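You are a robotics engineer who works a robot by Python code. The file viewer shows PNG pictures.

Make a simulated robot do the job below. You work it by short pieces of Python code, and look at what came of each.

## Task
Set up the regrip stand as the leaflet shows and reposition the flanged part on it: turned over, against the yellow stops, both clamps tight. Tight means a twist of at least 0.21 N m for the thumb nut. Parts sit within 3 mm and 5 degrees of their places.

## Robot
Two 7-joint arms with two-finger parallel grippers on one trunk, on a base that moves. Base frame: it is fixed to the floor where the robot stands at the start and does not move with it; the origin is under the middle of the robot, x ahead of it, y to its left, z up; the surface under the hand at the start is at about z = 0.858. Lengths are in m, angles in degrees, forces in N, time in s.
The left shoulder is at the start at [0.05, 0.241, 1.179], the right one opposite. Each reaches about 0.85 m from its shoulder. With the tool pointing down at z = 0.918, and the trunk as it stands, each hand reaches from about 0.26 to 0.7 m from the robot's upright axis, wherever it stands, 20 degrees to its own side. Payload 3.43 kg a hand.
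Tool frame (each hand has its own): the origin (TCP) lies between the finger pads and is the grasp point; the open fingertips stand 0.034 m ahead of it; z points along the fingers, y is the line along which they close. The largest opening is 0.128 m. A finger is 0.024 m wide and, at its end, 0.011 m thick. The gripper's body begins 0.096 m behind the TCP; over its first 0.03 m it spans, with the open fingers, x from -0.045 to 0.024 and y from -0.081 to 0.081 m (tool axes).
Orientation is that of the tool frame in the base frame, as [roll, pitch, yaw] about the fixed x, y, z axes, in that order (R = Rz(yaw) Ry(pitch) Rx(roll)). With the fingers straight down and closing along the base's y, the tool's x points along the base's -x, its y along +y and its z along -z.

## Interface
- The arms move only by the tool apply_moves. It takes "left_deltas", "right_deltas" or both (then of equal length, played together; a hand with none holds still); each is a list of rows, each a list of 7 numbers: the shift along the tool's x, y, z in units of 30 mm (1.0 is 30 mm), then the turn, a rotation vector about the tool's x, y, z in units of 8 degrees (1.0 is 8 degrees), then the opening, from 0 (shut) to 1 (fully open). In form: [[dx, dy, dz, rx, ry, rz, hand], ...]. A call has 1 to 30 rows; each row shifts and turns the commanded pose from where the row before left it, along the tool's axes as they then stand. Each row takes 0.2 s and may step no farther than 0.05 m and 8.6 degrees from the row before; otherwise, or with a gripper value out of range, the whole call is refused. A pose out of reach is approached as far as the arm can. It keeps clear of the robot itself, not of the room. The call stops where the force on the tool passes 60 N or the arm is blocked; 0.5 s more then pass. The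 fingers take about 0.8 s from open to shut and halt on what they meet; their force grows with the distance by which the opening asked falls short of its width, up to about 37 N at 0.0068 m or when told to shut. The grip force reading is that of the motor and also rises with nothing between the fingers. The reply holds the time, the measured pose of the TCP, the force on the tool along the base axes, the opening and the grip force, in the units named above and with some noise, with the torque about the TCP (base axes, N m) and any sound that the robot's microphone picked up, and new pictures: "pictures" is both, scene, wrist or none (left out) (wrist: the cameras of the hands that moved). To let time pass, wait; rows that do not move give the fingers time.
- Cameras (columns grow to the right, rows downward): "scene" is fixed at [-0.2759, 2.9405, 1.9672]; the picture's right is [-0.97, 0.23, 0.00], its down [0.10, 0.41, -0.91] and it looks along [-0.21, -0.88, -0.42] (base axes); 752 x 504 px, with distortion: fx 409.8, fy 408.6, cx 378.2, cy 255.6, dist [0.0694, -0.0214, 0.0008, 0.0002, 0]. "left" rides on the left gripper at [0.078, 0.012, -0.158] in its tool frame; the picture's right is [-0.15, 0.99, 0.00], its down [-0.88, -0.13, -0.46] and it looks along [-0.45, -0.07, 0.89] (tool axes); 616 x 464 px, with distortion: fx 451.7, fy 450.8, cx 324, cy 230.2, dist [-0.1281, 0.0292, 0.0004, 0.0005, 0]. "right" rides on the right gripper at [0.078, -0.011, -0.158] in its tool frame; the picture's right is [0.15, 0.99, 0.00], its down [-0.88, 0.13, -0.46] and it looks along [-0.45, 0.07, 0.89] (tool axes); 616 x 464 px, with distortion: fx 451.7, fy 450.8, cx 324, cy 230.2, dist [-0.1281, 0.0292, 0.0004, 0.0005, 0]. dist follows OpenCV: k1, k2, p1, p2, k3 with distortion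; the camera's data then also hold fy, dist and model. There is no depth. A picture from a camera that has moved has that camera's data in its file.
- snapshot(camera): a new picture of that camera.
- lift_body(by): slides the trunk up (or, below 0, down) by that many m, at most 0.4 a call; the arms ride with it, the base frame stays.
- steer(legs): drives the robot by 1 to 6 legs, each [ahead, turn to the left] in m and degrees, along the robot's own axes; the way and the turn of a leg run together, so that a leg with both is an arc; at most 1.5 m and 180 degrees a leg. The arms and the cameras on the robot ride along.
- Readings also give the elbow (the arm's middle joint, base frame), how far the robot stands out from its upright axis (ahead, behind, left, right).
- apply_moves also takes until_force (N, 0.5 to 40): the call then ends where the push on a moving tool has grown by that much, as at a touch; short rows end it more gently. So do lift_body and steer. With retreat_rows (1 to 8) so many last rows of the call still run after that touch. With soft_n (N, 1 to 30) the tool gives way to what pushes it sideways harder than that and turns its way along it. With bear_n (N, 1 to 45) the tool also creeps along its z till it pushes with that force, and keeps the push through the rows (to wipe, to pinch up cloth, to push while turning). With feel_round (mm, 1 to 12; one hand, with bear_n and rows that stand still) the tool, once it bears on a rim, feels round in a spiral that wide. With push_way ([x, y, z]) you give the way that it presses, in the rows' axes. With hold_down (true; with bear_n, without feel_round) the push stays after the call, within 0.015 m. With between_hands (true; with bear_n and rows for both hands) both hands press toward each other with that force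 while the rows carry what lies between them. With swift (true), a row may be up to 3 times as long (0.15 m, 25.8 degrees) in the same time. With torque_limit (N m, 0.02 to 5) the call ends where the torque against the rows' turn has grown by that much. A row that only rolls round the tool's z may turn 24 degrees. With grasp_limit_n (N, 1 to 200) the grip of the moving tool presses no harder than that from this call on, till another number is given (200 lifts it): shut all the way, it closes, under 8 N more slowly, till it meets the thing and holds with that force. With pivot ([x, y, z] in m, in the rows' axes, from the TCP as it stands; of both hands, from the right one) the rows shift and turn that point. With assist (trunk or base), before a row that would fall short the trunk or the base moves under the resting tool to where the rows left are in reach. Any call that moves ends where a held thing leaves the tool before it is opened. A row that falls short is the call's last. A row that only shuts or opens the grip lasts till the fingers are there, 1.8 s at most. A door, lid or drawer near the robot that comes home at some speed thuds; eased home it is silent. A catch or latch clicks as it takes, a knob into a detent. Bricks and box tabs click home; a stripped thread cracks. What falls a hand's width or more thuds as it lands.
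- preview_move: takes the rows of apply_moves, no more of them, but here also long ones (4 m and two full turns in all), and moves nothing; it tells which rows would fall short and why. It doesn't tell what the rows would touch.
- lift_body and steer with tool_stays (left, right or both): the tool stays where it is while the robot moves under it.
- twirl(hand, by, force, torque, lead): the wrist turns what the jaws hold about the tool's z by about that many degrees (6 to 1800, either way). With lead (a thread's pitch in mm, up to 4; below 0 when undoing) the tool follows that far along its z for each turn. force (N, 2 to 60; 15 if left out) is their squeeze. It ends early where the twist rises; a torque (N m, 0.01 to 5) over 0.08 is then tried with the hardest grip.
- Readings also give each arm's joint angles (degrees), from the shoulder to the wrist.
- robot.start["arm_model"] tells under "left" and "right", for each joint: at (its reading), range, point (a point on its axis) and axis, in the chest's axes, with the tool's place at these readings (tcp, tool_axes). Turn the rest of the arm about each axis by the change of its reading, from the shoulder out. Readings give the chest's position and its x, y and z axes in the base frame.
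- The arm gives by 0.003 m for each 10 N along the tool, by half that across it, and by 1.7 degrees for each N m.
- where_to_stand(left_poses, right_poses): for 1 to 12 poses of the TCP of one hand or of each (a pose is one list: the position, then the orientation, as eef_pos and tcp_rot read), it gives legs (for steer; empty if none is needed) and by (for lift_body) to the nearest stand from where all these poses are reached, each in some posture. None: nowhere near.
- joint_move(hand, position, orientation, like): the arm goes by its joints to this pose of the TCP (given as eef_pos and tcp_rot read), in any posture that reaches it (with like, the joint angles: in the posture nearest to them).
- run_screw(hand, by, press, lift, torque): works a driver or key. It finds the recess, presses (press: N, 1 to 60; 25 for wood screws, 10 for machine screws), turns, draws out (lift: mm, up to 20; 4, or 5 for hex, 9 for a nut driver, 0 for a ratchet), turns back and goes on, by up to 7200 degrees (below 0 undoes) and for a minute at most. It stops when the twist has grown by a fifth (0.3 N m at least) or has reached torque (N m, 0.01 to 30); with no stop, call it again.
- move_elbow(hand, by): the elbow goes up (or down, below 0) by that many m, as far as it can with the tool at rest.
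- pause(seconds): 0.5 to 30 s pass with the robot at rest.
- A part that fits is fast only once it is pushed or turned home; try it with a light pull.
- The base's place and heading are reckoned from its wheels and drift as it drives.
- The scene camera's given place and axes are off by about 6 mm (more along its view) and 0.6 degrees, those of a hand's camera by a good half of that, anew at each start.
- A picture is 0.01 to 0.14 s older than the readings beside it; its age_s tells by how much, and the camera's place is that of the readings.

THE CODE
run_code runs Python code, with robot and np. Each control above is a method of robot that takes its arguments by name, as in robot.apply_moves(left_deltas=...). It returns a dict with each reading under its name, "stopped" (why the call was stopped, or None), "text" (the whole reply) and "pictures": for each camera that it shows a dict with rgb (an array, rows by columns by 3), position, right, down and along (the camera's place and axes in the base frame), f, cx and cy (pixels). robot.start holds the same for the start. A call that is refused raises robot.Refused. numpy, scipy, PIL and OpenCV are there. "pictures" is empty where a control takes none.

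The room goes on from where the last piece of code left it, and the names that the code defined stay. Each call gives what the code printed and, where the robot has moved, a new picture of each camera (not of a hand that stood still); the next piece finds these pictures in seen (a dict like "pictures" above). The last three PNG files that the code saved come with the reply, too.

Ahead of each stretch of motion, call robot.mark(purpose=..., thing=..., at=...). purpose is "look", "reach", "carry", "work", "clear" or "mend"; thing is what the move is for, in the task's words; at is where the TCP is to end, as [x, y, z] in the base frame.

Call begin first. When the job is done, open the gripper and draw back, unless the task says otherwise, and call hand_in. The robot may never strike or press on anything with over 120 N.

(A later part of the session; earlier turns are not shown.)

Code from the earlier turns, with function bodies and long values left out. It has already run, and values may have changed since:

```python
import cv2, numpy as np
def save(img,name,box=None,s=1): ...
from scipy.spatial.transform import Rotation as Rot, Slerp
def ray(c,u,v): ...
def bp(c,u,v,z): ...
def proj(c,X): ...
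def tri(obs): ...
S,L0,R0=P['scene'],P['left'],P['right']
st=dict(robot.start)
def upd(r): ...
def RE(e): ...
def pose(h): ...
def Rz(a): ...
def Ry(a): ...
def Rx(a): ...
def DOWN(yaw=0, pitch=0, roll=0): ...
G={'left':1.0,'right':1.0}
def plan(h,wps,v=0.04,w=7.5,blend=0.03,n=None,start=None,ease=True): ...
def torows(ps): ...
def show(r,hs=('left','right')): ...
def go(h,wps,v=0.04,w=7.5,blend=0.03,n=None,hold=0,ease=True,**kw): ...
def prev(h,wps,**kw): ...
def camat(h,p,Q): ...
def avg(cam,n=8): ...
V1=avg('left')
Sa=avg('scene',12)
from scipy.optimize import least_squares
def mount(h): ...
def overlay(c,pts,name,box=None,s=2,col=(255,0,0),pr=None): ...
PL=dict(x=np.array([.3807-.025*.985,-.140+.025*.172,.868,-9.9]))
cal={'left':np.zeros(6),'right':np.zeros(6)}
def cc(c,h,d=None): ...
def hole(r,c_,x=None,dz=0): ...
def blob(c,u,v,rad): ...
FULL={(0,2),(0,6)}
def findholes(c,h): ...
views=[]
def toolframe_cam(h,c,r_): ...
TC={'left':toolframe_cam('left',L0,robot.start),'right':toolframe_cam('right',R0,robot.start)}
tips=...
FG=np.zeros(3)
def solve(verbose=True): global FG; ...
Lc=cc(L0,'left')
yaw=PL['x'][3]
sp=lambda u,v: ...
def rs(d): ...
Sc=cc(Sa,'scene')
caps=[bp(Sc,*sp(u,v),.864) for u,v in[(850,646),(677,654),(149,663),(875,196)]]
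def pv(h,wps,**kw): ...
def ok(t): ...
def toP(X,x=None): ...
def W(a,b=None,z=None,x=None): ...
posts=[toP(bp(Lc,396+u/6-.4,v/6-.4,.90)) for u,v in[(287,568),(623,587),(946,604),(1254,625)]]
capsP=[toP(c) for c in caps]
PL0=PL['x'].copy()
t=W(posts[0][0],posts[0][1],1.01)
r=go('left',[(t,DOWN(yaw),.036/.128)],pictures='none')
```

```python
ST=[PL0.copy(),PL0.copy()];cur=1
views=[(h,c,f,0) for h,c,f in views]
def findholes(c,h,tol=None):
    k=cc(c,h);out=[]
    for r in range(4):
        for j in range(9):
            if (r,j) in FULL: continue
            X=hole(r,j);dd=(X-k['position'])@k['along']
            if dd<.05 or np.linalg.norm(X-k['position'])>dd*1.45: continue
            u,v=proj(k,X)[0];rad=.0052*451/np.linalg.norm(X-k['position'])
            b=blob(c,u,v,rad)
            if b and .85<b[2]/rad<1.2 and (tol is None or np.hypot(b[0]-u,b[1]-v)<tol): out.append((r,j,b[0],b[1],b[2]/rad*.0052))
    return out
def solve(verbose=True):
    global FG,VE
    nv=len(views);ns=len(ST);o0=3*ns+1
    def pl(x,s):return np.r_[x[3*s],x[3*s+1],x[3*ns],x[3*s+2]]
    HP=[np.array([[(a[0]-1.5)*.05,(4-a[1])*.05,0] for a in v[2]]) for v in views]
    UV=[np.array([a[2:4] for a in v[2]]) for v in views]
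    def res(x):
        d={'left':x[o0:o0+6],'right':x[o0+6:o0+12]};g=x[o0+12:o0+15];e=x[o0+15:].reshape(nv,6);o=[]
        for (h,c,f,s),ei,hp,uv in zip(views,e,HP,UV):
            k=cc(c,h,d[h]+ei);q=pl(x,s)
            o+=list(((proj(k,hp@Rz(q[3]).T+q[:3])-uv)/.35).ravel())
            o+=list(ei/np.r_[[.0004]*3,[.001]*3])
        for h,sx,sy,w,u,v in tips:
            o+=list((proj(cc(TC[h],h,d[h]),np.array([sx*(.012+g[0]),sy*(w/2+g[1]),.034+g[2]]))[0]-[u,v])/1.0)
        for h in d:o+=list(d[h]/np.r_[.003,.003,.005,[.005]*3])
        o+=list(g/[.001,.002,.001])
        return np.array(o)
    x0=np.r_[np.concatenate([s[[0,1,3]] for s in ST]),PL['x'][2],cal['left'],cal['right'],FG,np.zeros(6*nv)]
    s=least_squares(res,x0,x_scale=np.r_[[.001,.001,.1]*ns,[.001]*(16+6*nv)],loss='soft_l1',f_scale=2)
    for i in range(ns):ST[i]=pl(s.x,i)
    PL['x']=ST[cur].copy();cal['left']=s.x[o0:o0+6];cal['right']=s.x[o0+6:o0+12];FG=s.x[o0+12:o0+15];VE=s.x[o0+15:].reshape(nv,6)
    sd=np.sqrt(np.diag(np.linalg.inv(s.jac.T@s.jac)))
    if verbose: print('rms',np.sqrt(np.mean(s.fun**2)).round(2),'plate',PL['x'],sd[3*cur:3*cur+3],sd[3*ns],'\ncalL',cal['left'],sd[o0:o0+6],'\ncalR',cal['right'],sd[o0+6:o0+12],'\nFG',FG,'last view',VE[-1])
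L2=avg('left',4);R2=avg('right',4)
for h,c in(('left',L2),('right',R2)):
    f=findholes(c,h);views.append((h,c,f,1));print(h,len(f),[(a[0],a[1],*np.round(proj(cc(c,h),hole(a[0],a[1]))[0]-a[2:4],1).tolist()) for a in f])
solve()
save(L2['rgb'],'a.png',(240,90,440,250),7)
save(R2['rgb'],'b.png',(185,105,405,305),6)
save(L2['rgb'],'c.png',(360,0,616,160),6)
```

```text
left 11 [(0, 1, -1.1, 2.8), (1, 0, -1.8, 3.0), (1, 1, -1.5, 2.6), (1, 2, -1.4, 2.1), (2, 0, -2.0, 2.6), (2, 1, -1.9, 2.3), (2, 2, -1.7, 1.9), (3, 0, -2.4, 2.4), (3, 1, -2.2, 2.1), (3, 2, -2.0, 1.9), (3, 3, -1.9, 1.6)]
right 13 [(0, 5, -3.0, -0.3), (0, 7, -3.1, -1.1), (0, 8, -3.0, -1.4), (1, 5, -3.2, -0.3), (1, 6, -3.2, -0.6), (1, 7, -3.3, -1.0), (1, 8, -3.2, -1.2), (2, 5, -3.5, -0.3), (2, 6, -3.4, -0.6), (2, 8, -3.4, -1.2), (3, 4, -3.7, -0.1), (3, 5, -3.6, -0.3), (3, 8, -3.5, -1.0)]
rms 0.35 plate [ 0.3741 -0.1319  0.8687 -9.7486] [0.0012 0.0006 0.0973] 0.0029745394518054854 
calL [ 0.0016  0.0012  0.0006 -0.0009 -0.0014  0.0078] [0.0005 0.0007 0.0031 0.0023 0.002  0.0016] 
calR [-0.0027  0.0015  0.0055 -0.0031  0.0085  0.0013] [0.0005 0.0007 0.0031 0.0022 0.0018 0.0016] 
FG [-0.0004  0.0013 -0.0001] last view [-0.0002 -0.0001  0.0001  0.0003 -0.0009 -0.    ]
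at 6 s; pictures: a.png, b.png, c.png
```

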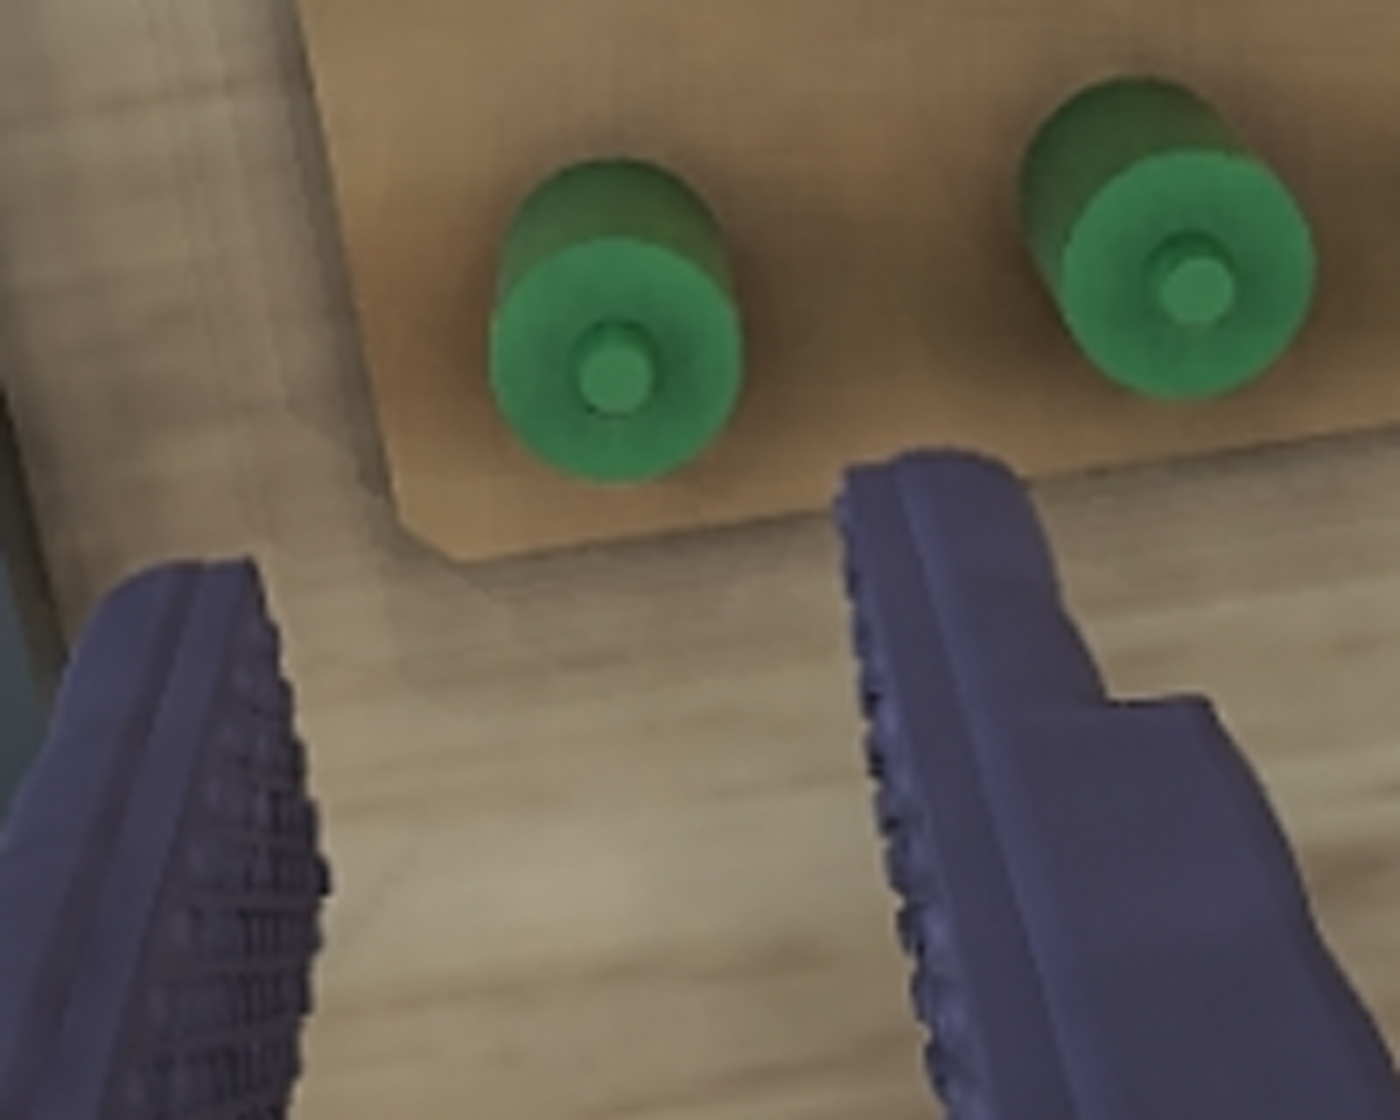

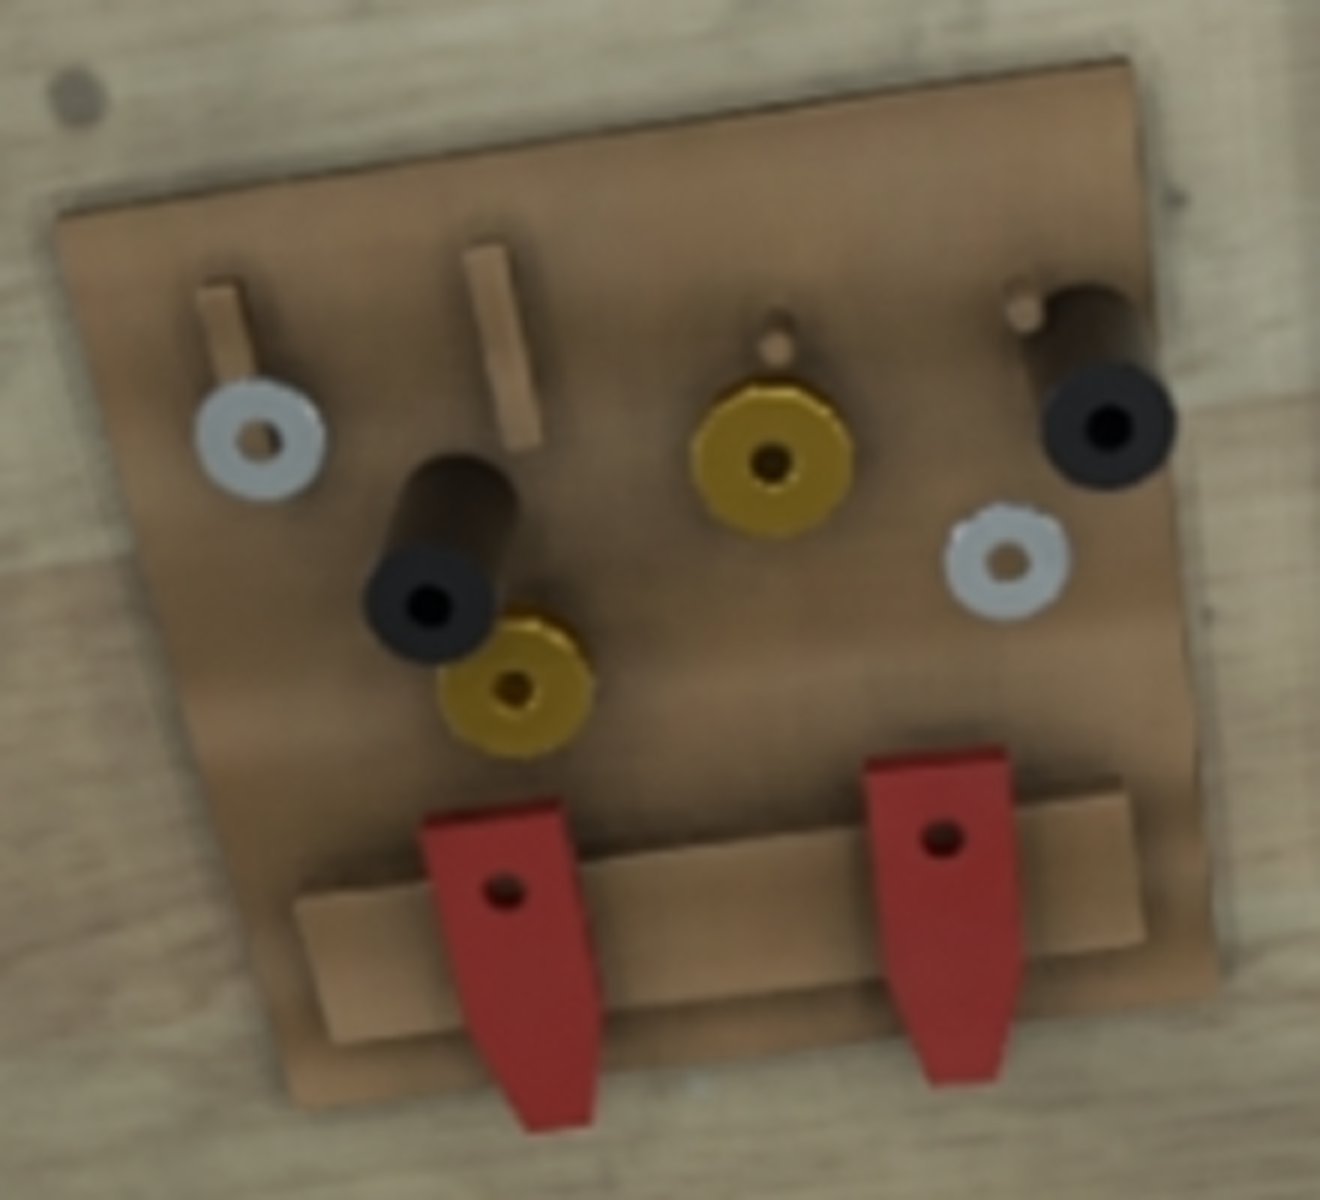

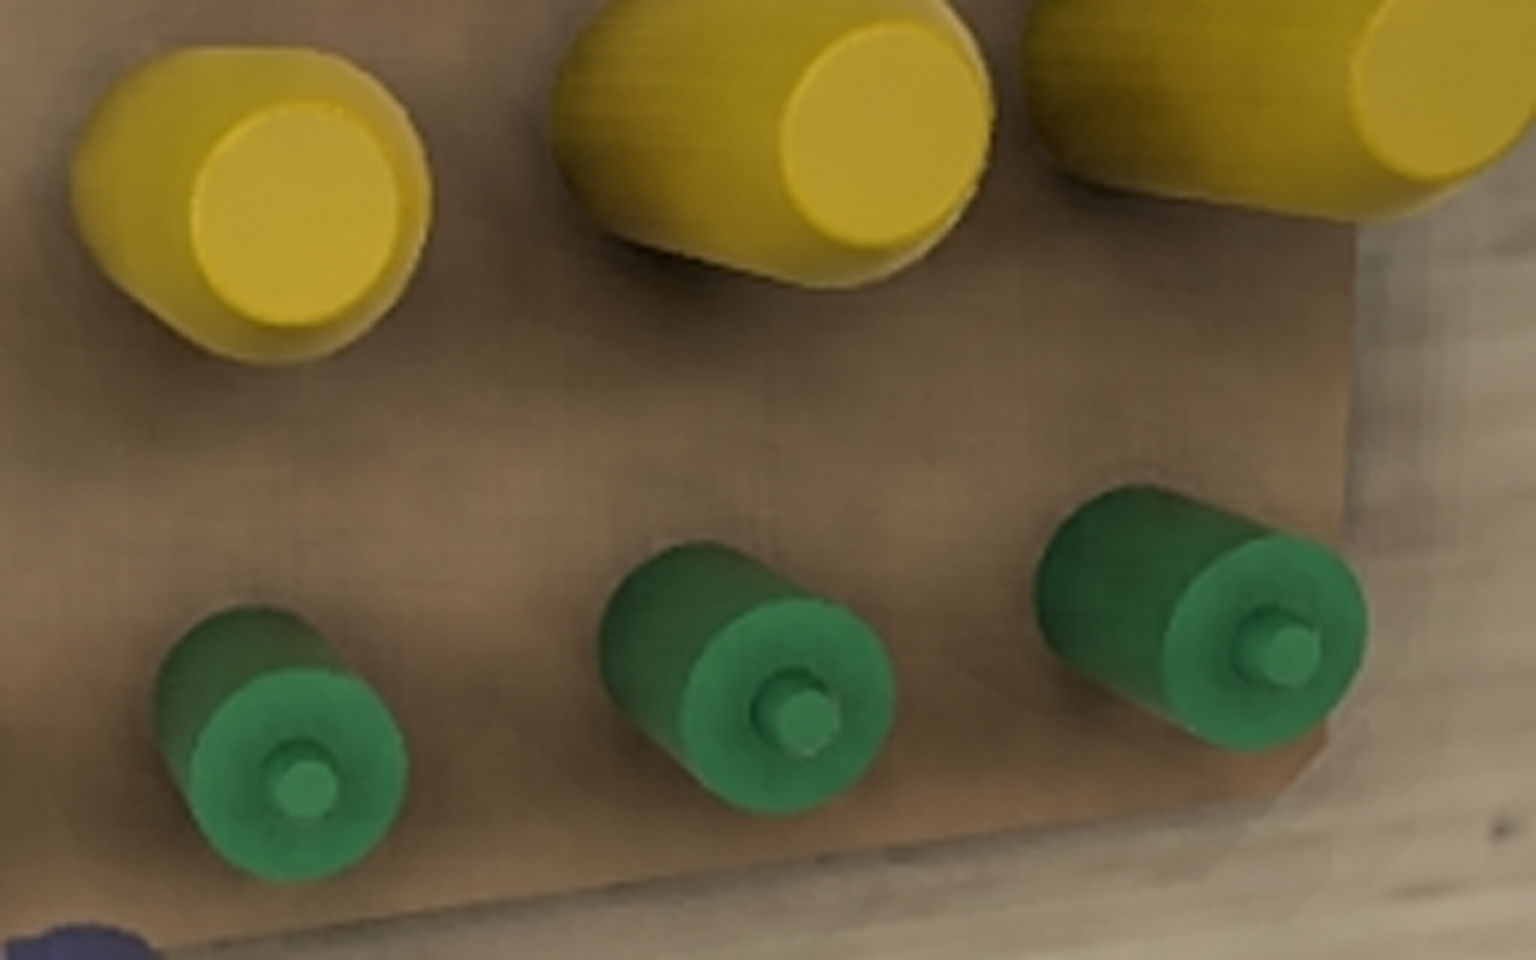

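```python
def px(box,s):return lambda u,v:(box[0]+(u+.5)/s-.5,box[1]+(v+.5)/s-.5)
a=px((240,90),7)
tips+=[('left',1,-1,.0361,*a(250,558)),('left',-1,-1,.0361,*a(328,885)),('left',1,1,.0361,*a(843,468))]
solve()
def pc(c,h,s=None):
    "calibrated camera in plate coordinates"
    x=ST[cur if s is None else s];e=0
    for i,v in enumerate(views):
        if v[1] is c and i<len(VE): e=VE[i]
    k=cc(c,h,cal[h]+e);M=Rz(-x[3]);k['position']=M@(k['position']-[x[0],x[1],0])
    for n in('right','down','along'):k[n]=M@k[n]
    return k
k0,k2=pc(L0,'left',0),pc(L2,'left',1)
b0=px((396,0),6);c2=px((360,0),6)
top0=[(287,568),(623,587),(946,604),(1254,625)];top2=[a(617,360),a(1188,275),c2(788,706),c2(1265,641)]
for p0,p2 in zip(top0,top2):print(tri([(k0,*b0(*p0)),(k2,*p2)]))
print('nub',tri([(k0,*b0(1266,631)),(k2,*c2(1291,655))]),tri([(k0,*b0(296,576)),(k2,*a(616,377))]))
print('stops',tri([(k0,*b0(769,198)),(k2,*c2(295,213))]),tri([(k0,*b0(1127,227)),(k2,*c2(884,134))]))
print('rack corner',tri([(k0,*b0(92,700)),(k2,*a(455,562))]))
print('dia',np.linalg.norm(bp(k2,*a(490,358),.903)-bp(k2,*a(744,358),.903)),np.linalg.norm(bp(k2,*a(578,377),.908)-bp(k2,*a(654,377),.908)))
def circ(c,r,n=24):return [np.array(c)+[r*np.cos(t),r*np.sin(t),0] for t in np.arange(n)*2*np.pi/n]
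```

```text
rms 0.35 plate [ 0.3745 -0.132   0.8679 -9.7576] [0.0007 0.0005 0.0969] 0.0015874887389736023 
calL [ 0.0016  0.0012  0.0015 -0.0009 -0.0016  0.008 ] [0.0005 0.0007 0.0016 0.0023 0.002  0.0016] 
calR [-0.0027  0.0015  0.0064 -0.003   0.0084  0.0014] [0.0005 0.0007 0.0015 0.0022 0.0018 0.0016] 
FG [-0.0003  0.0009 -0.0001] last view [-0.0002 -0.0001  0.0001  0.0003 -0.0009 -0.    ]
(array([0.0229, 0.2952, 0.8997]), [array([0.1, 0.4]), array([-0.3, -0.5])])
(array([0.023 , 0.345 , 0.9004]), [array([0.1, 0.2]), array([-0.2, -0.3])])
(array([0.0227, 0.3946, 0.9013]), [array([0.2, 0.3]), array([-0.3, -0.4])])
(array([0.0226, 0.4445, 0.9011]), [array([0.2, 0.2]), array([-0.3, -0.3])])
nub (array([0.0234, 0.4457, 0.9034]), [array([0.5, 0.7]), array([-1. , -0.8])]) (array([0.023 , 0.2951, 0.9052]), [array([0.1, 0.3]), array([-0.2, -0.3])])
stops (array([-0.0329,  0.345 ,  0.928 ]), [array([0. , 0.2]), array([-0.1, -0.3])]) (array([-0.0328,  0.3957,  0.9265]), [array([0. , 0.3]), array([-0.2, -0.5])])
rack corner (array([0.05  , 0.2749, 0.8683]), [array([-0., -0.]), array([0., 0.])])
dia 0.021834153761584547 0.006425034299681927
at 6 s; pictures: none, as the robot has not moved
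```

```python
posts=[np.array([.0228,.2951+.0499*i,.9005]) for i in range(4)]
stops=[np.array([-.0328,.3452+.05*i,.9275]) for i in range(3)]
def Y(extra=0,pitch=0,roll=0): return DOWN(PL['x'][3]+extra,pitch,roll)
def grip(h,g,n=1,**kw):
    r=upd(robot.apply_moves(**{h+'_deltas':[[0,0,0,0,0,0,g]]*n},**kw));G[h]=g;show(r,(h,));return r
def PP(h): return toP(st[h+'_eef_pos'])
t=W(posts[0][0],posts[0][1],.912)
r=go('left',[(t+[0,0,.04],Y(),None),(t,None,None)],v=.025)
print(PP('left'))
r=grip('left',0);print(PP('left'))
```

```text
t 8.1 stopped: None
  left [0.448, 0.1567, 0.9128] [179.9, 0.2, 170.0] F [0.5, -0.1, -0.3] T [0.04, -0.01, 0.0] w 0.0361 gf 0.0 q [90.8, 81.7, -97.5, 128.9, 85.6, -84.6, 63.8]
  > left joints allow a turn about the tool's z of: [230.0, -100.0]
[0.0235 0.297  0.9128]
t 8.8 stopped: None
  left [0.4492, 0.1579, 0.9125] [-180.0, 0.2, 170.0] F [0.2, 0.2, 0.8] T [-0.05, -0.02, 0.0] w 0.0205 gf 37.5 q [90.9, 81.7, -97.4, 129.0, 85.7, -84.7, 63.8]
  > left joints allow a turn about the tool's z of: [230.0, -100.0]
[0.0245 0.2984 0.9125]
at 9 s; pictures: scene, left
```

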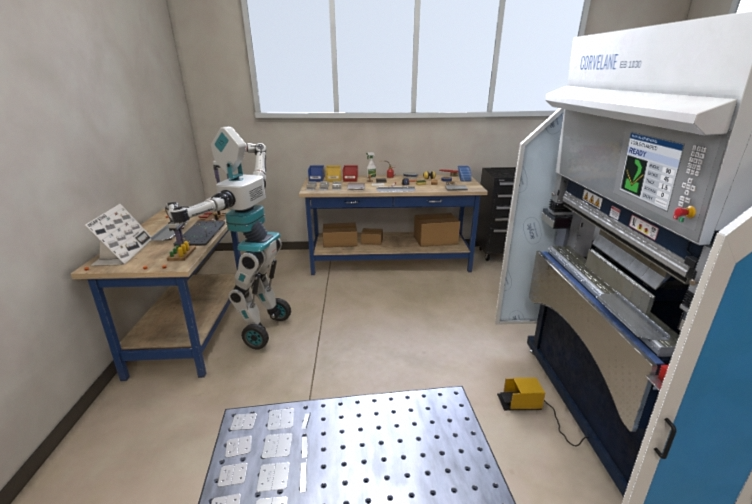

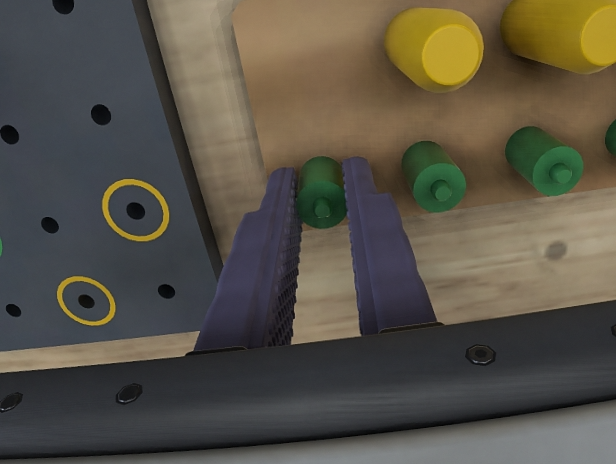

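```python
def tcp_from(c,h):
    M=np.stack([c['right'],c['down'],c['along']],1);T=np.stack([TC[h]['right'],TC[h]['down'],TC[h]['along']],1)
    U,_,Vt=np.linalg.svd(M@T.T);Q=U@Vt
    return c['position']-Q@TC[h]['position'],Q
def eul(Q):return Rot.from_matrix(Q).as_euler('xyz',degrees=True)
L3=avg('left',3)
for c in(V1,L2,L3):
    p_,Q_=tcp_from(c,'left');print(p_,eul(Q_),toP(p_))
print('aim2',W(.0229,.2954,1.01,x=PL0),'aim3',t)
f=findholes(L3,'left');print([(a[0],a[1],*np.round(proj(cc(L3,'left'),hole(a[0],a[1]))[0]-a[2:4],1).tolist()) for a in f])
k3=pc(L3,'left')
overlay(k3,sum([circ(q,.011) for q in posts],[])+sum([circ(q,.009) for q in stops],[]),'a.png',(240,0,616,260),4)
```

```text
[0.5957 0.127  1.178 ] [-174.5458   33.2487  179.7966] [0.1741 0.2928 1.178 ]
[0.4464 0.1518 1.0106] [-179.9532   -0.327   169.8514] [0.0228 0.2919 1.0106]
[0.4492 0.1568 0.9134] [179.9675   0.1217 169.9557] [0.0247 0.2973 0.9134]
aim2 [0.4482 0.1526 1.01  ] aim3 [0.447 0.155 0.912]
[(1, 0, -3.7, -2.5), (2, 0, -3.4, -1.9), (2, 1, -3.4, -1.8), (3, 0, -3.1, -1.4), (3, 1, -3.1, -1.3)]
at 9 s; pictures: a.png
```

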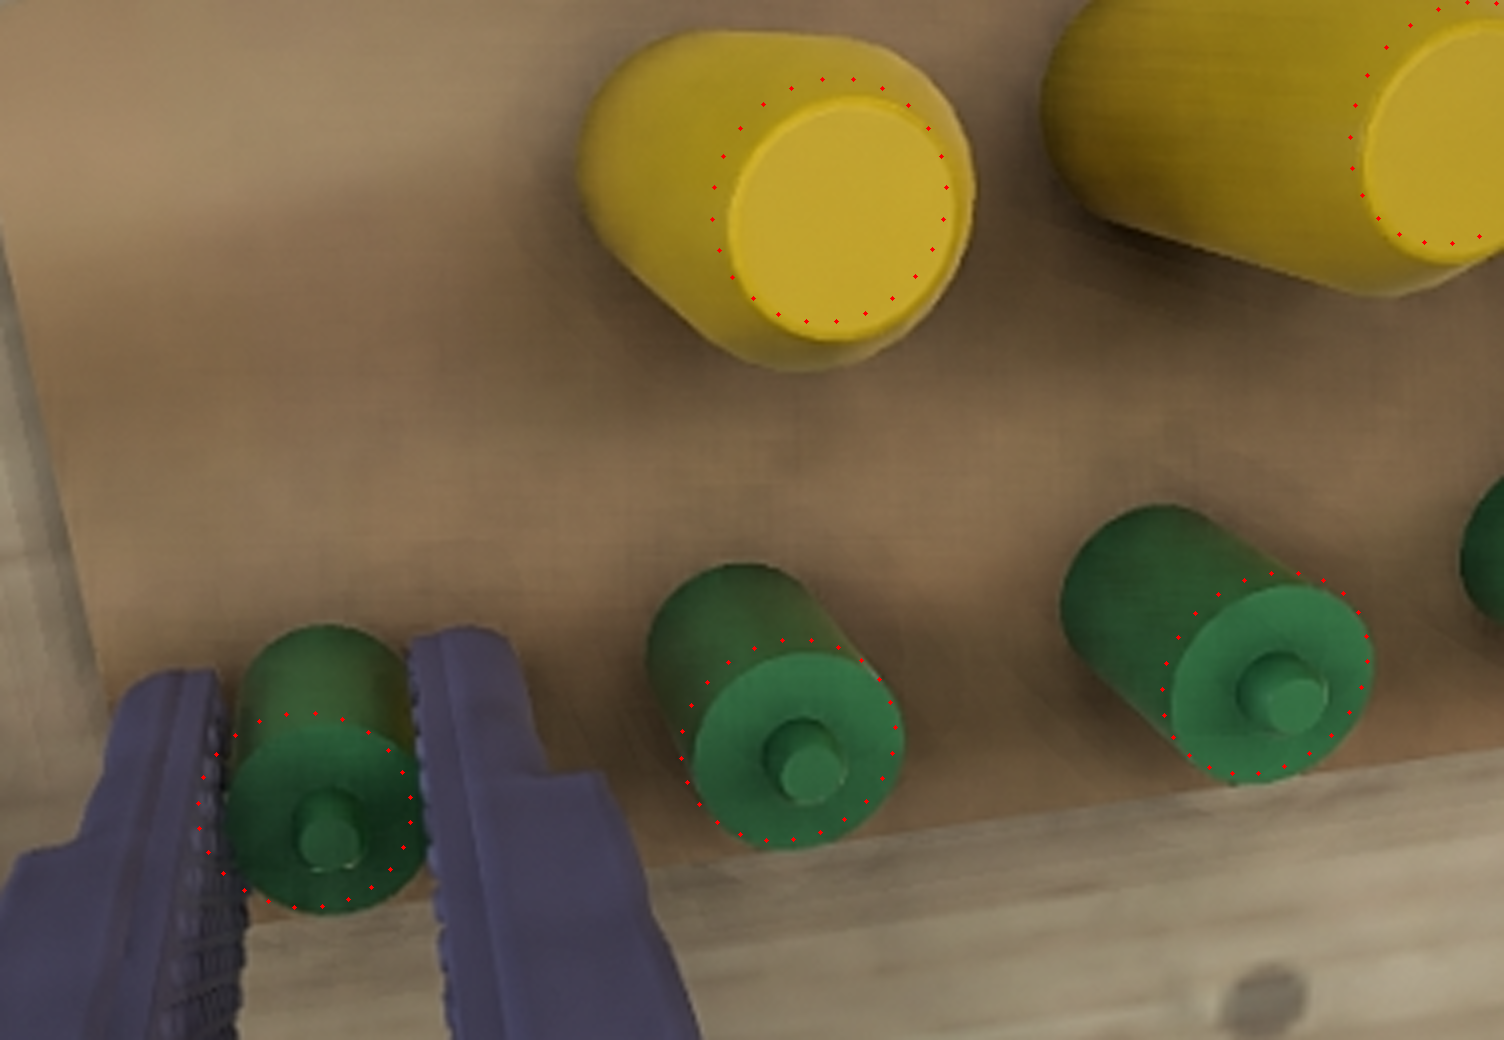

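```python
BEL={}
def loc(h,n=2,ps=.0015,rs=.002,setb=True,quiet=False):
    "picture, registered on the plate's holes; returns camera in plate coordinates"
    c=avg(h,n);f=findholes(c,h);e=np.zeros(6)
    if len(f)>=3:
        hp=np.array([hole(a[0],a[1]) for a in f]);uv=np.array([a[2:4] for a in f])
        for it in range(2):
            s=least_squares(lambda e:np.r_[((proj(cc(c,h,cal[h]+e),hp)-uv)/.35).ravel(),e/np.r_[[ps]*3,[rs]*3]],e,x_scale=.001,loss='soft_l1',f_scale=1.5);e=s.x
            er=np.linalg.norm(proj(cc(c,h,cal[h]+e),hp)-uv,axis=1);keep=er<1.3
            if keep.sum()<3 or keep.all():break
            hp,uv=hp[keep],uv[keep];f=[a for a,k_ in zip(f,keep) if k_]
    k=cc(c,h,cal[h]+e);T=cc(TC[h],h)
    M=np.stack([k['right'],k['down'],k['along']],1)@np.stack([T['right'],T['down'],T['along']],1).T
    p=k['position']-M@T['position']
    if not quiet: print(h,'holes',len(f),'e',e,'\n  tcp(plate)',toP(p),eul(Rz(-PL['x'][3])@M).round(2),'cam-read',toP(tcp_from(c,h)[0]),'bel',toP(BEL[h][0]) if h in BEL else None)
    if setb:BEL[h]=(p,M)
    x=PL['x'];R_=Rz(-x[3]);k['position']=R_@(k['position']-[x[0],x[1],0])
    for n_ in('right','down','along'):k[n_]=R_@k[n_]
    k['raw']=c;k['f_']=f;k['tcp']=toP(p);k['Q']=R_@M
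    return k
def bel(h): return BEL[h] if h in BEL else pose(h)
def go(h,wps,v=0.04,w=7.5,blend=0.03,n=None,hold=0,ease=True,**kw):
    ps=plan(h,wps,v,w,blend,n,start=bel(h),ease=ease);rows=torows(ps)
    rows+=[[0,0,0,0,0,0,rows[-1][6]]]*hold
    r=upd(robot.apply_moves(**{h+'_deltas':rows},**kw));G[h]=rows[-1][6];show(r,(h,))
    if r['stopped'] or 'short' in r['text'] or 'bear_n' in kw or 'soft_n' in kw: BEL.pop(h,None)
    else: BEL[h]=ps[-1][:2]
    print('  read(plate)',PP(h));return r
def pv(h,wps,**kw):
    ps=plan(h,wps,start=bel(h),**kw);return robot.preview_move(**{h+'_deltas':torows(ps)})['text']
k=loc('left')
uv=px((240,0),4)(328,818);X=bp(k,*uv,.9005);off=k['Q'].T@(X-k['tcp']);print('post top',X,'in tool',off)
def HP(r,c_):return np.array([(r-1.5)*.05,(4-c_)*.05,PL['x'][2]])
p0=BEL['left'][0];h_=HP(2,6)
robot.mark(purpose='carry',thing='green post',at=W(h_[0],h_[1],.912).tolist())
r=go('left',[(p0+[0,0,.075],None,None),(W(h_[0],h_[1],.985),Y(),None),(W(h_[0],h_[1],.945),None,None)],blend=.035)
k=loc('left')
```

```text
left holes 5 e [-0.0012 -0.0009 -0.001   0.0001 -0.0005  0.0001] 
  tcp(plate) [0.0232 0.2962 0.9139] [179.99   0.11 179.7 ] cam-read [0.0247 0.2973 0.9134] bel None
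post top [0.0226 0.2963 0.9005] in tool [0.0007 0.0001 0.0134]
t 12.0 stopped: None
  left [0.3824, -0.2355, 0.9424] [180.0, -0.3, 170.5] F [-0.3, 1.8, -0.7] T [0.0, 0.0, 0.03] w 0.0205 gf 37.3 q [95.0, 4.3, -96.9, 81.6, 96.1, -84.2, 93.6]
  > left joints allow a turn about the tool's z of: [260.0, -80.0]
  read(plate) [ 0.0253 -0.1007  0.9424]
left holes 13 e [-0.0017  0.0001  0.0007 -0.0005 -0.0003 -0.0009] 
  tcp(plate) [ 0.0256 -0.1018  0.9429] [ 179.97   -0.18 -179.69] cam-read [ 0.0254 -0.0999  0.9435] bel [ 0.025 -0.1    0.945]
at 12 s; pictures: scene, left
```

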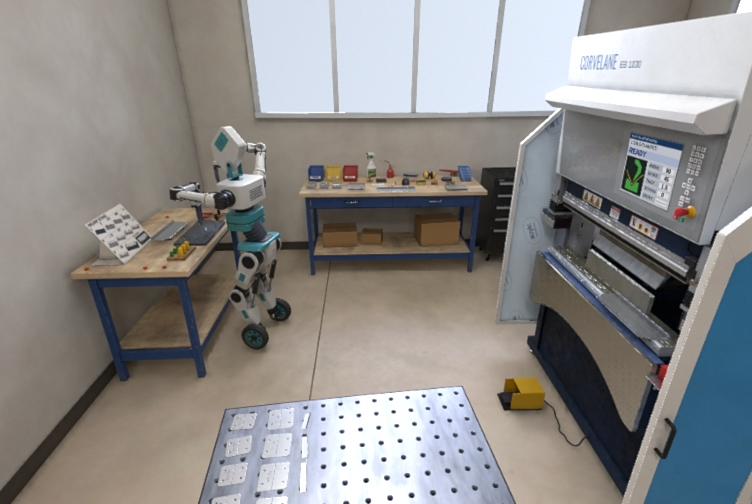

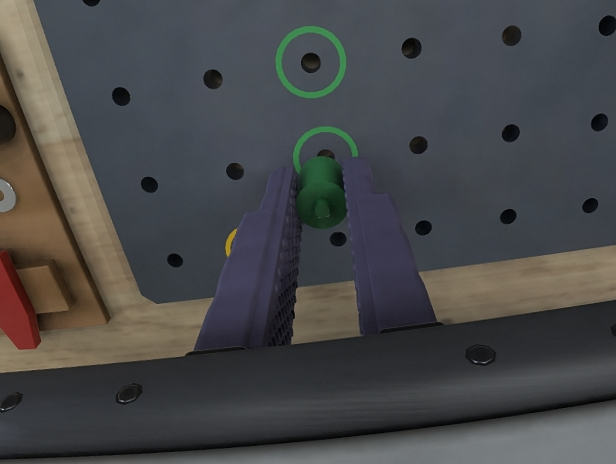

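```python
r=go('left',[(W(h_[0]+.0007,h_[1],.929),Y(),None),(W(h_[0]+.0007,h_[1],.910),None,None)],v=.005,until_force=10)
k=loc('left')
```

```text
t 13.8 stopped: stopped in row 6 (left hand): the force on the tool changed by as much as was asked; the commanded pose now lies on the row's line, as far along as the tool got
  left [0.3845, -0.2339, 0.927] [180.0, 0.5, 170.1] F [0.3, 0.2, 1.2] T [0.03, 0.01, 0.03] w 0.0204 gf 37.5 q [93.5, 4.7, -97.8, 82.3, 94.1, -83.0, 93.6]
  > left joints allow a turn about the tool's z of: [260.0, -80.0]
  > stopped in row 6 (left hand): the force on the tool changed by as much as was asked; the commanded pose now lies on the row's line, as far along as the tool got
  read(plate) [ 0.0271 -0.0987  0.927 ]
left holes 13 e [-0.0017 -0.0006 -0.0002 -0.0011 -0.0005 -0.0011] 
  tcp(plate) [ 0.0268 -0.0994  0.9276] [179.96   0.32 179.8 ] cam-read [ 0.0275 -0.0977  0.9276] bel None
at 14 s; pictures: scene, left
```

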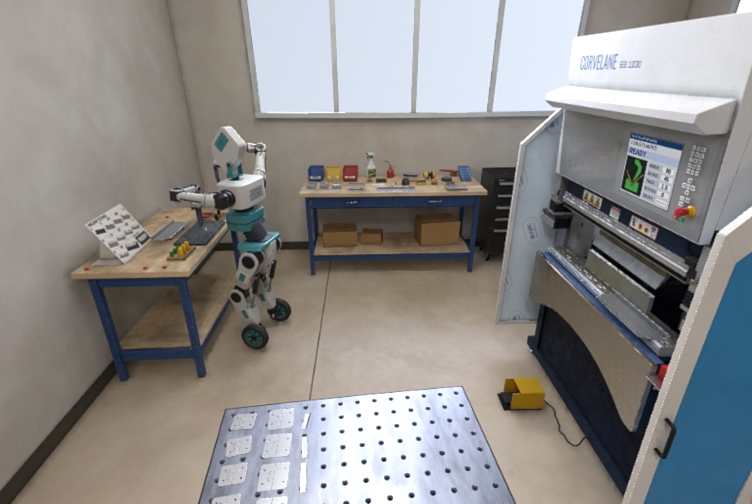

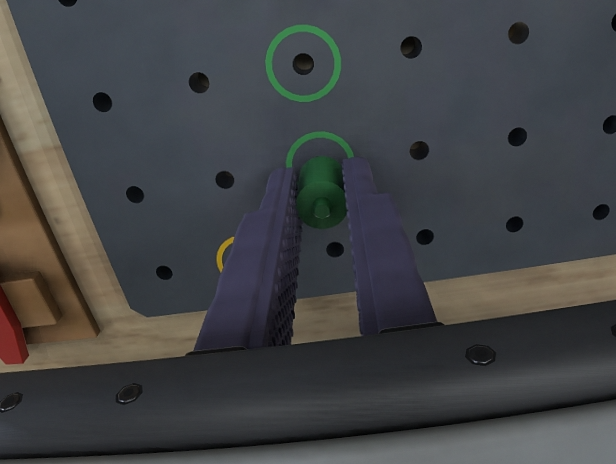

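```python
def feel(h,bear=20,rad=3,n=3,**kw):
    r=upd(robot.apply_moves(**{h+'_deltas':[[0,0,0,0,0,0,G[h]]]*n},bear_n=bear,feel_round=rad,**kw));BEL.pop(h,None);show(r,(h,));print('  read(plate)',PP(h));return r
robot.mark(purpose='work',thing='green post',at=W(h_[0],h_[1],.913).tolist())
r=feel('left',20,3)
k=loc('left')
```

```text
t 18.1 stopped: stopped in row 3 (left hand): it sank and bears again, or is held from two sides; the commanded pose is now the measured one
  left [0.3816, -0.2341, 0.9135] [179.7, 0.0, 170.1] F [-2.0, 0.1, 2.8] T [0.03, 0.03, 0.01] w 0.0204 gf 36.3 q [91.7, 4.2, -98.0, 81.4, 92.9, -82.6, 93.3]
  > left joints allow a turn about the tool's z of: [260.0, -80.0]
  > the left tool went since the first touch: [-0.0012, -0.0007, -0.014]
  > stopped in row 3 (left hand): it sank and bears again, or is held from two sides; the commanded pose is now the measured one
  read(plate) [ 0.0243 -0.0994  0.9135]
left holes 13 e [-0.0012 -0.0001  0.0001 -0.0007 -0.0008 -0.0007] 
  tcp(plate) [ 0.0255 -0.1003  0.9136] [179.75  -0.   179.78] cam-read [ 0.0256 -0.099   0.9137] bel None
at 18 s; pictures: scene, left
```

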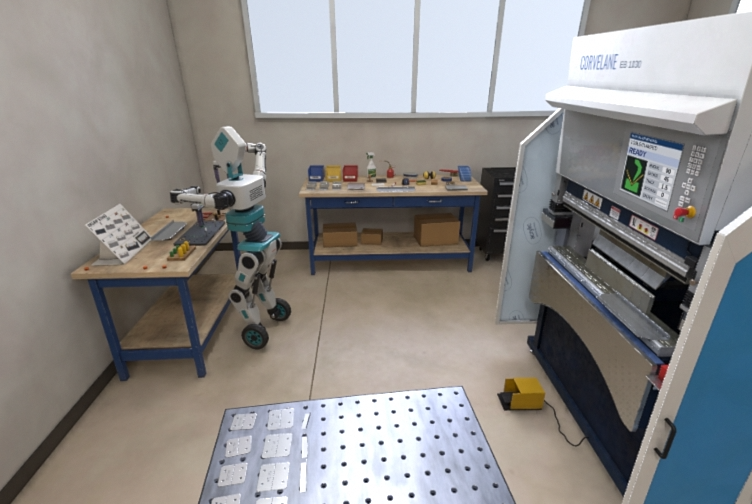

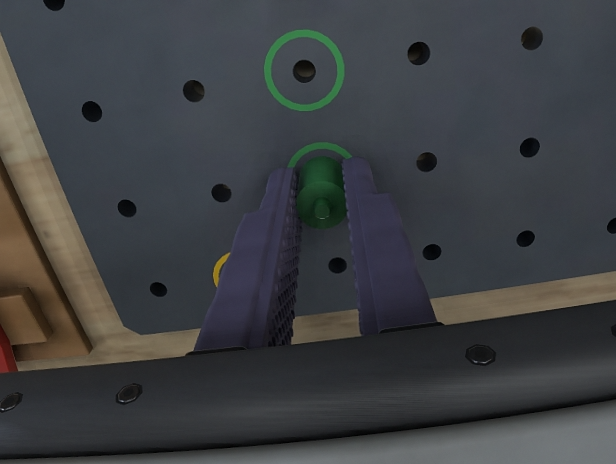

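```python
def pull(h,d=.0025,f=4):
    p0,Q0=bel(h);z0=st[h+'_eef_pos'][2]
    r=go(h,[(p0+[0,0,d],None,None)],n=3,ease=False,hold=2,until_force=f);print('  rose',round(r[h+'_eef_pos'][2]-z0,4));return r
r=pull('left')
```

```text
t 19.3 stopped: None
  left [0.3828, -0.2354, 0.9149] [179.7, -0.1, 170.1] F [-2.5, 1.0, -1.1] T [0.08, 0.11, 0.0] w 0.0204 gf 37.3 q [91.8, 4.2, -97.9, 81.4, 93.0, -82.8, 93.3]
  > left joints allow a turn about the tool's z of: [260.0, -80.0]
  read(plate) [ 0.0257 -0.1005  0.9149]
  rose 0.0014
at 19 s; pictures: scene
```

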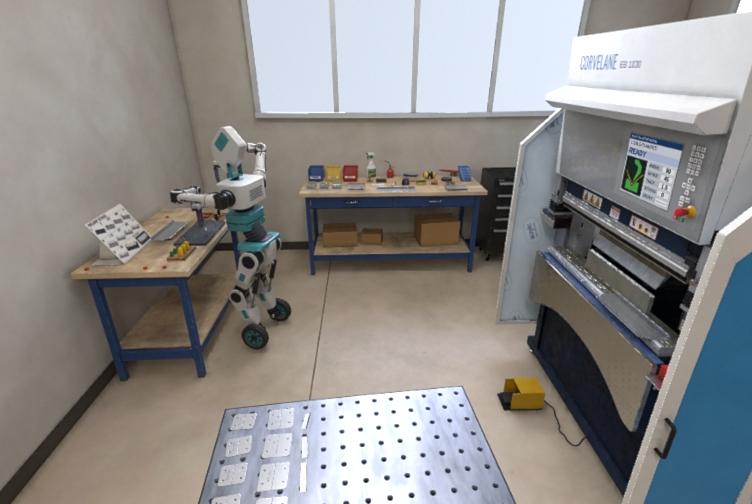

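```python
k=loc('left')
r=pull('left',.003,4)
k=loc('left')
```

```text
left holes 13 e [-0.0008 -0.0007  0.0007 -0.0006  0.0002  0.    ] 
  tcp(plate) [ 0.0257 -0.1003  0.9153] [179.7   -0.13 179.79] cam-read [ 0.026  -0.0996  0.9162] bel [ 0.0255 -0.1003  0.9161]
t 20.5 stopped: None
  left [0.3821, -0.2336, 0.9176] [179.7, -0.1, 170.1] F [-2.1, 1.9, -0.7] T [0.06, 0.08, 0.02] w 0.0204 gf 36.8 q [92.0, 4.2, -97.6, 81.4, 93.2, -83.1, 93.2]
  > left joints allow a turn about the tool's z of: [260.0, -80.0]
  read(plate) [ 0.0247 -0.0988  0.9176]
  rose 0.0027
left holes 13 e [-0.0004 -0.0007  0.0002 -0.0011 -0.0005  0.0005] 
  tcp(plate) [ 0.0258 -0.1003  0.9181] [179.69  -0.2  179.81] cam-read [ 0.0262 -0.0999  0.9186] bel [ 0.0257 -0.1003  0.9183]
at 21 s; pictures: scene
```

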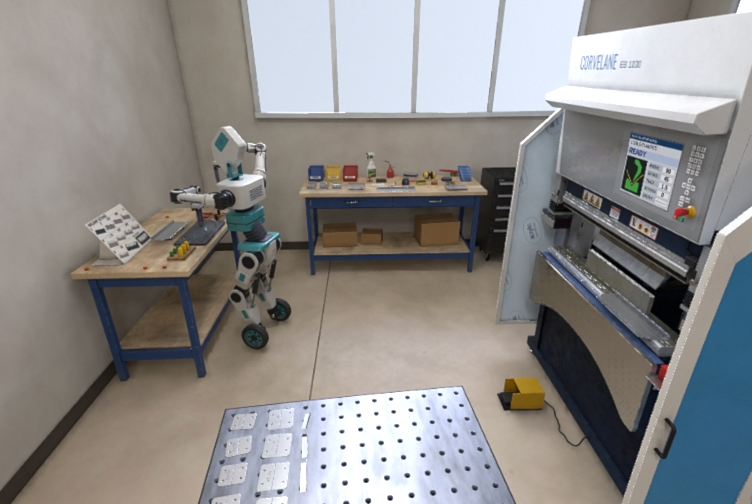

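```python
def press(h,f,n=6,**kw):
    r=upd(robot.apply_moves(**{h+'_deltas':[[0,0,0,0,0,0,G[h]]]*n},bear_n=f,**kw));BEL.pop(h,None);show(r,(h,));print('  read(plate)',PP(h));return r
r=press('left',35,6)
k=loc('left')
save(k['raw']['rgb'],'a.png',(260,120,390,250),8)
```

```text
t 22.1 stopped: None
  left [0.3834, -0.2356, 0.9068] [179.9, 0.3, 170.1] F [-1.3, 6.2, 28.6] T [0.2, 0.03, -0.05] w 0.0206 gf 36.6 q [90.7, 4.1, -98.2, 81.1, 91.7, -82.2, 93.3]
  > left joints allow a turn about the tool's z of: [260.0, -80.0]
  read(plate) [ 0.0263 -0.1006  0.9068]
left holes 13 e [-0.0018  0.0011  0.0011 -0.0004 -0.0005 -0.0002] 
  tcp(plate) [ 0.0261 -0.1002  0.9075] [179.9    0.46 179.86] cam-read [ 0.0249 -0.0981  0.9079] bel None
at 22 s; pictures: scene, left, a.png
```

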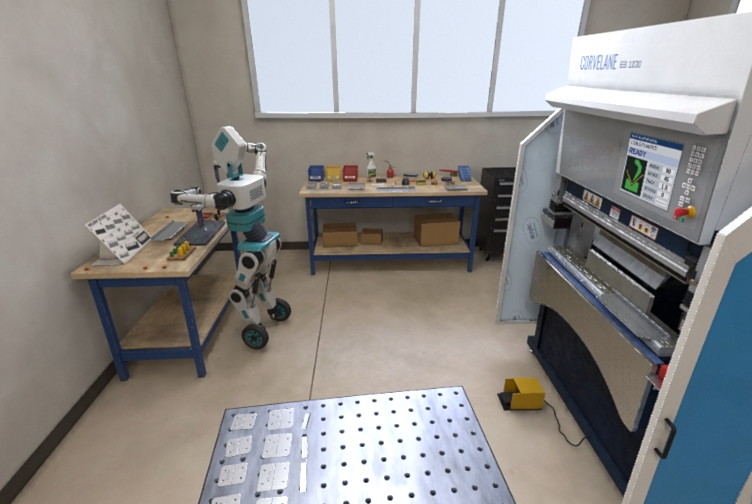

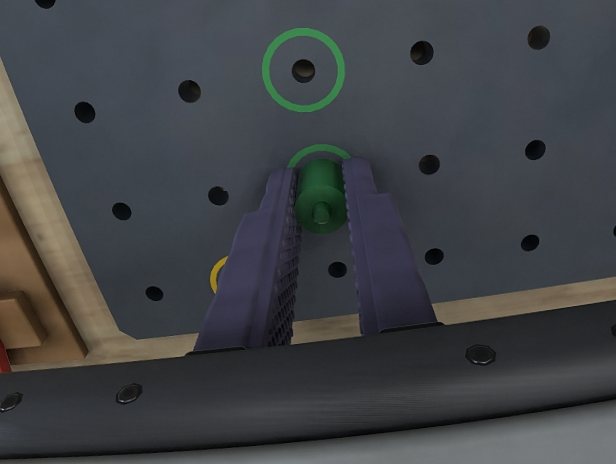

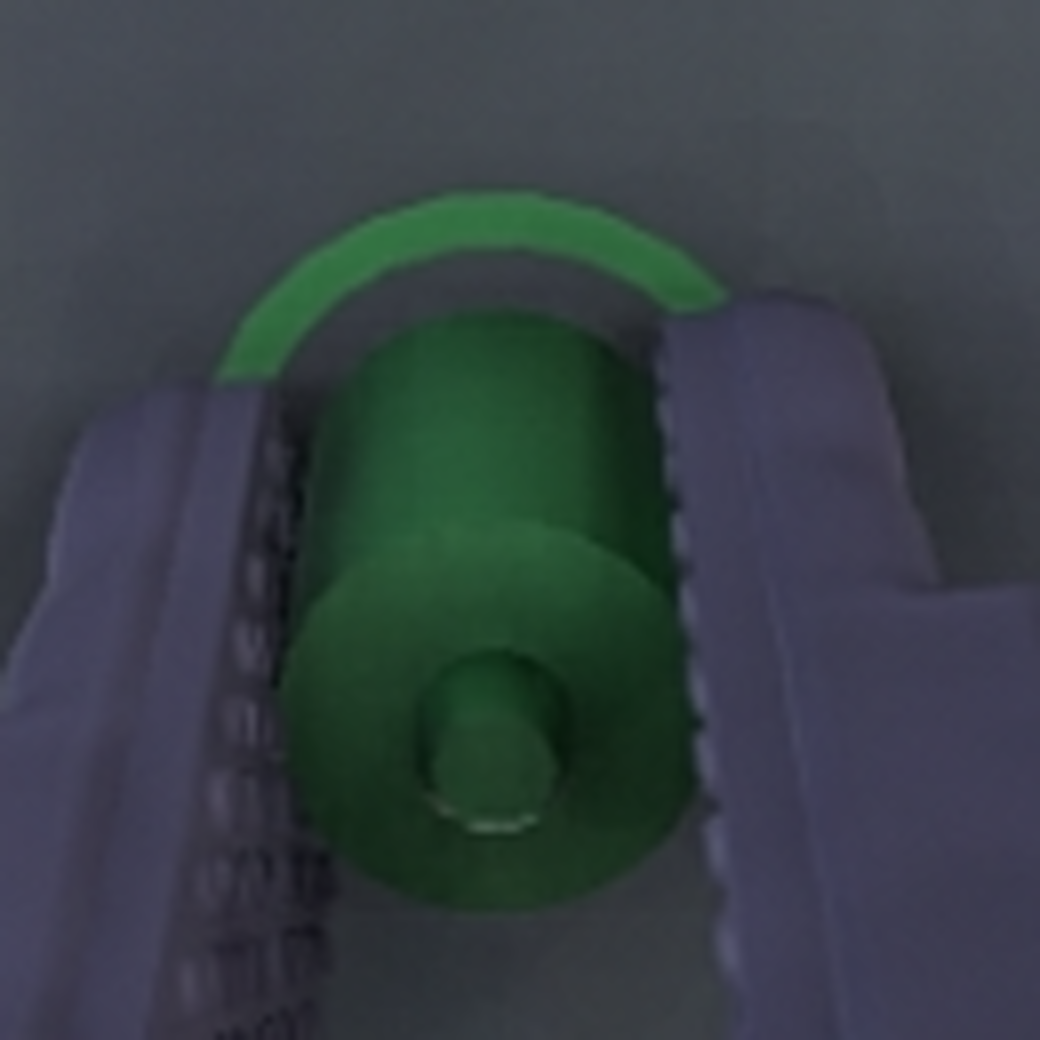

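```python
def onaxis(k,uv,xy):
    o,d=ray(k,*uv);t=((np.array(xy[:2])-o[:2])@d[:2])/(d[:2]@d[:2]);return o+t*d
a=px((260,120),8)
print(onaxis(k,a(492,716),h_),onaxis(k,a(493,770),h_))
overlay(k,circ([h_[0],h_[1],.9005],.011)+circ(h_,.011)+circ(h_,.018),'a.png',(260,120,390,250),8)
```

```text
[ 0.025  -0.1002  0.9001] [ 0.025  -0.1002  0.9063]
at 22 s; pictures: a.png
```

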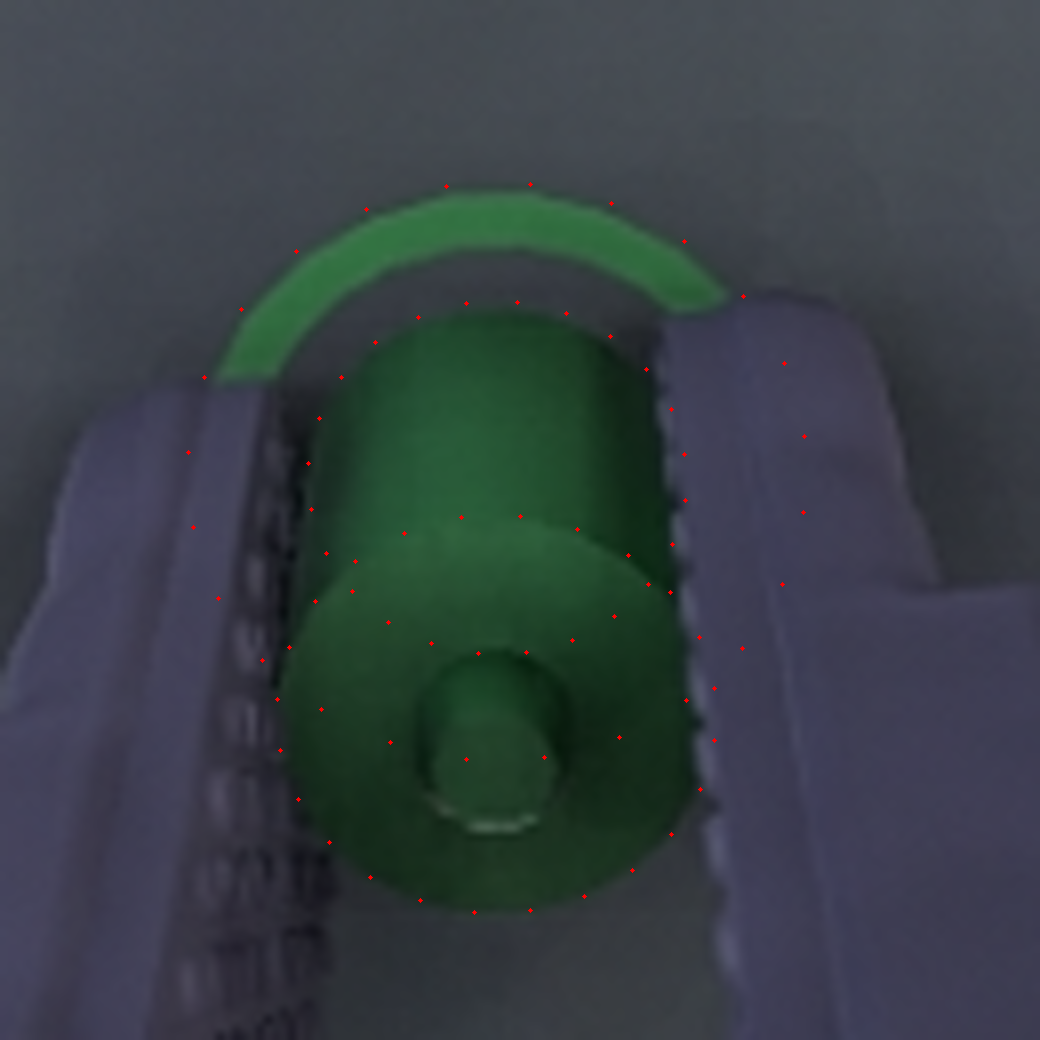

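```python
r=pull('left',.004,4)
k=loc('left')
```

```text
t 23.0 stopped: stopped in row 2 (left hand): the force on the tool changed by as much as was asked; the commanded pose now lies on the row's line, as far along as the tool got
  left [0.3837, -0.2357, 0.9071] [179.8, 0.0, 170.1] F [-2.2, 1.8, -0.8] T [0.01, 0.09, 0.02] w 0.0203 gf 36.7 q [90.5, 4.2, -97.7, 81.0, 91.8, -82.8, 93.1]
  > left joints allow a turn about the tool's z of: [260.0, -80.0]
  > stopped in row 2 (left hand): the force on the tool changed by as much as was asked; the commanded pose now lies on the row's line, as far along as the tool got
  read(plate) [ 0.0267 -0.1006  0.9071]
  rose 0.0003
left holes 13 e [-0.0009 -0.0005 -0.0002 -0.0002 -0.0002  0.0009] 
  tcp(plate) [ 0.0265 -0.1002  0.9078] [179.77  -0.07 179.79] cam-read [ 0.0271 -0.0993  0.9078] bel None
at 23 s; pictures: scene
```

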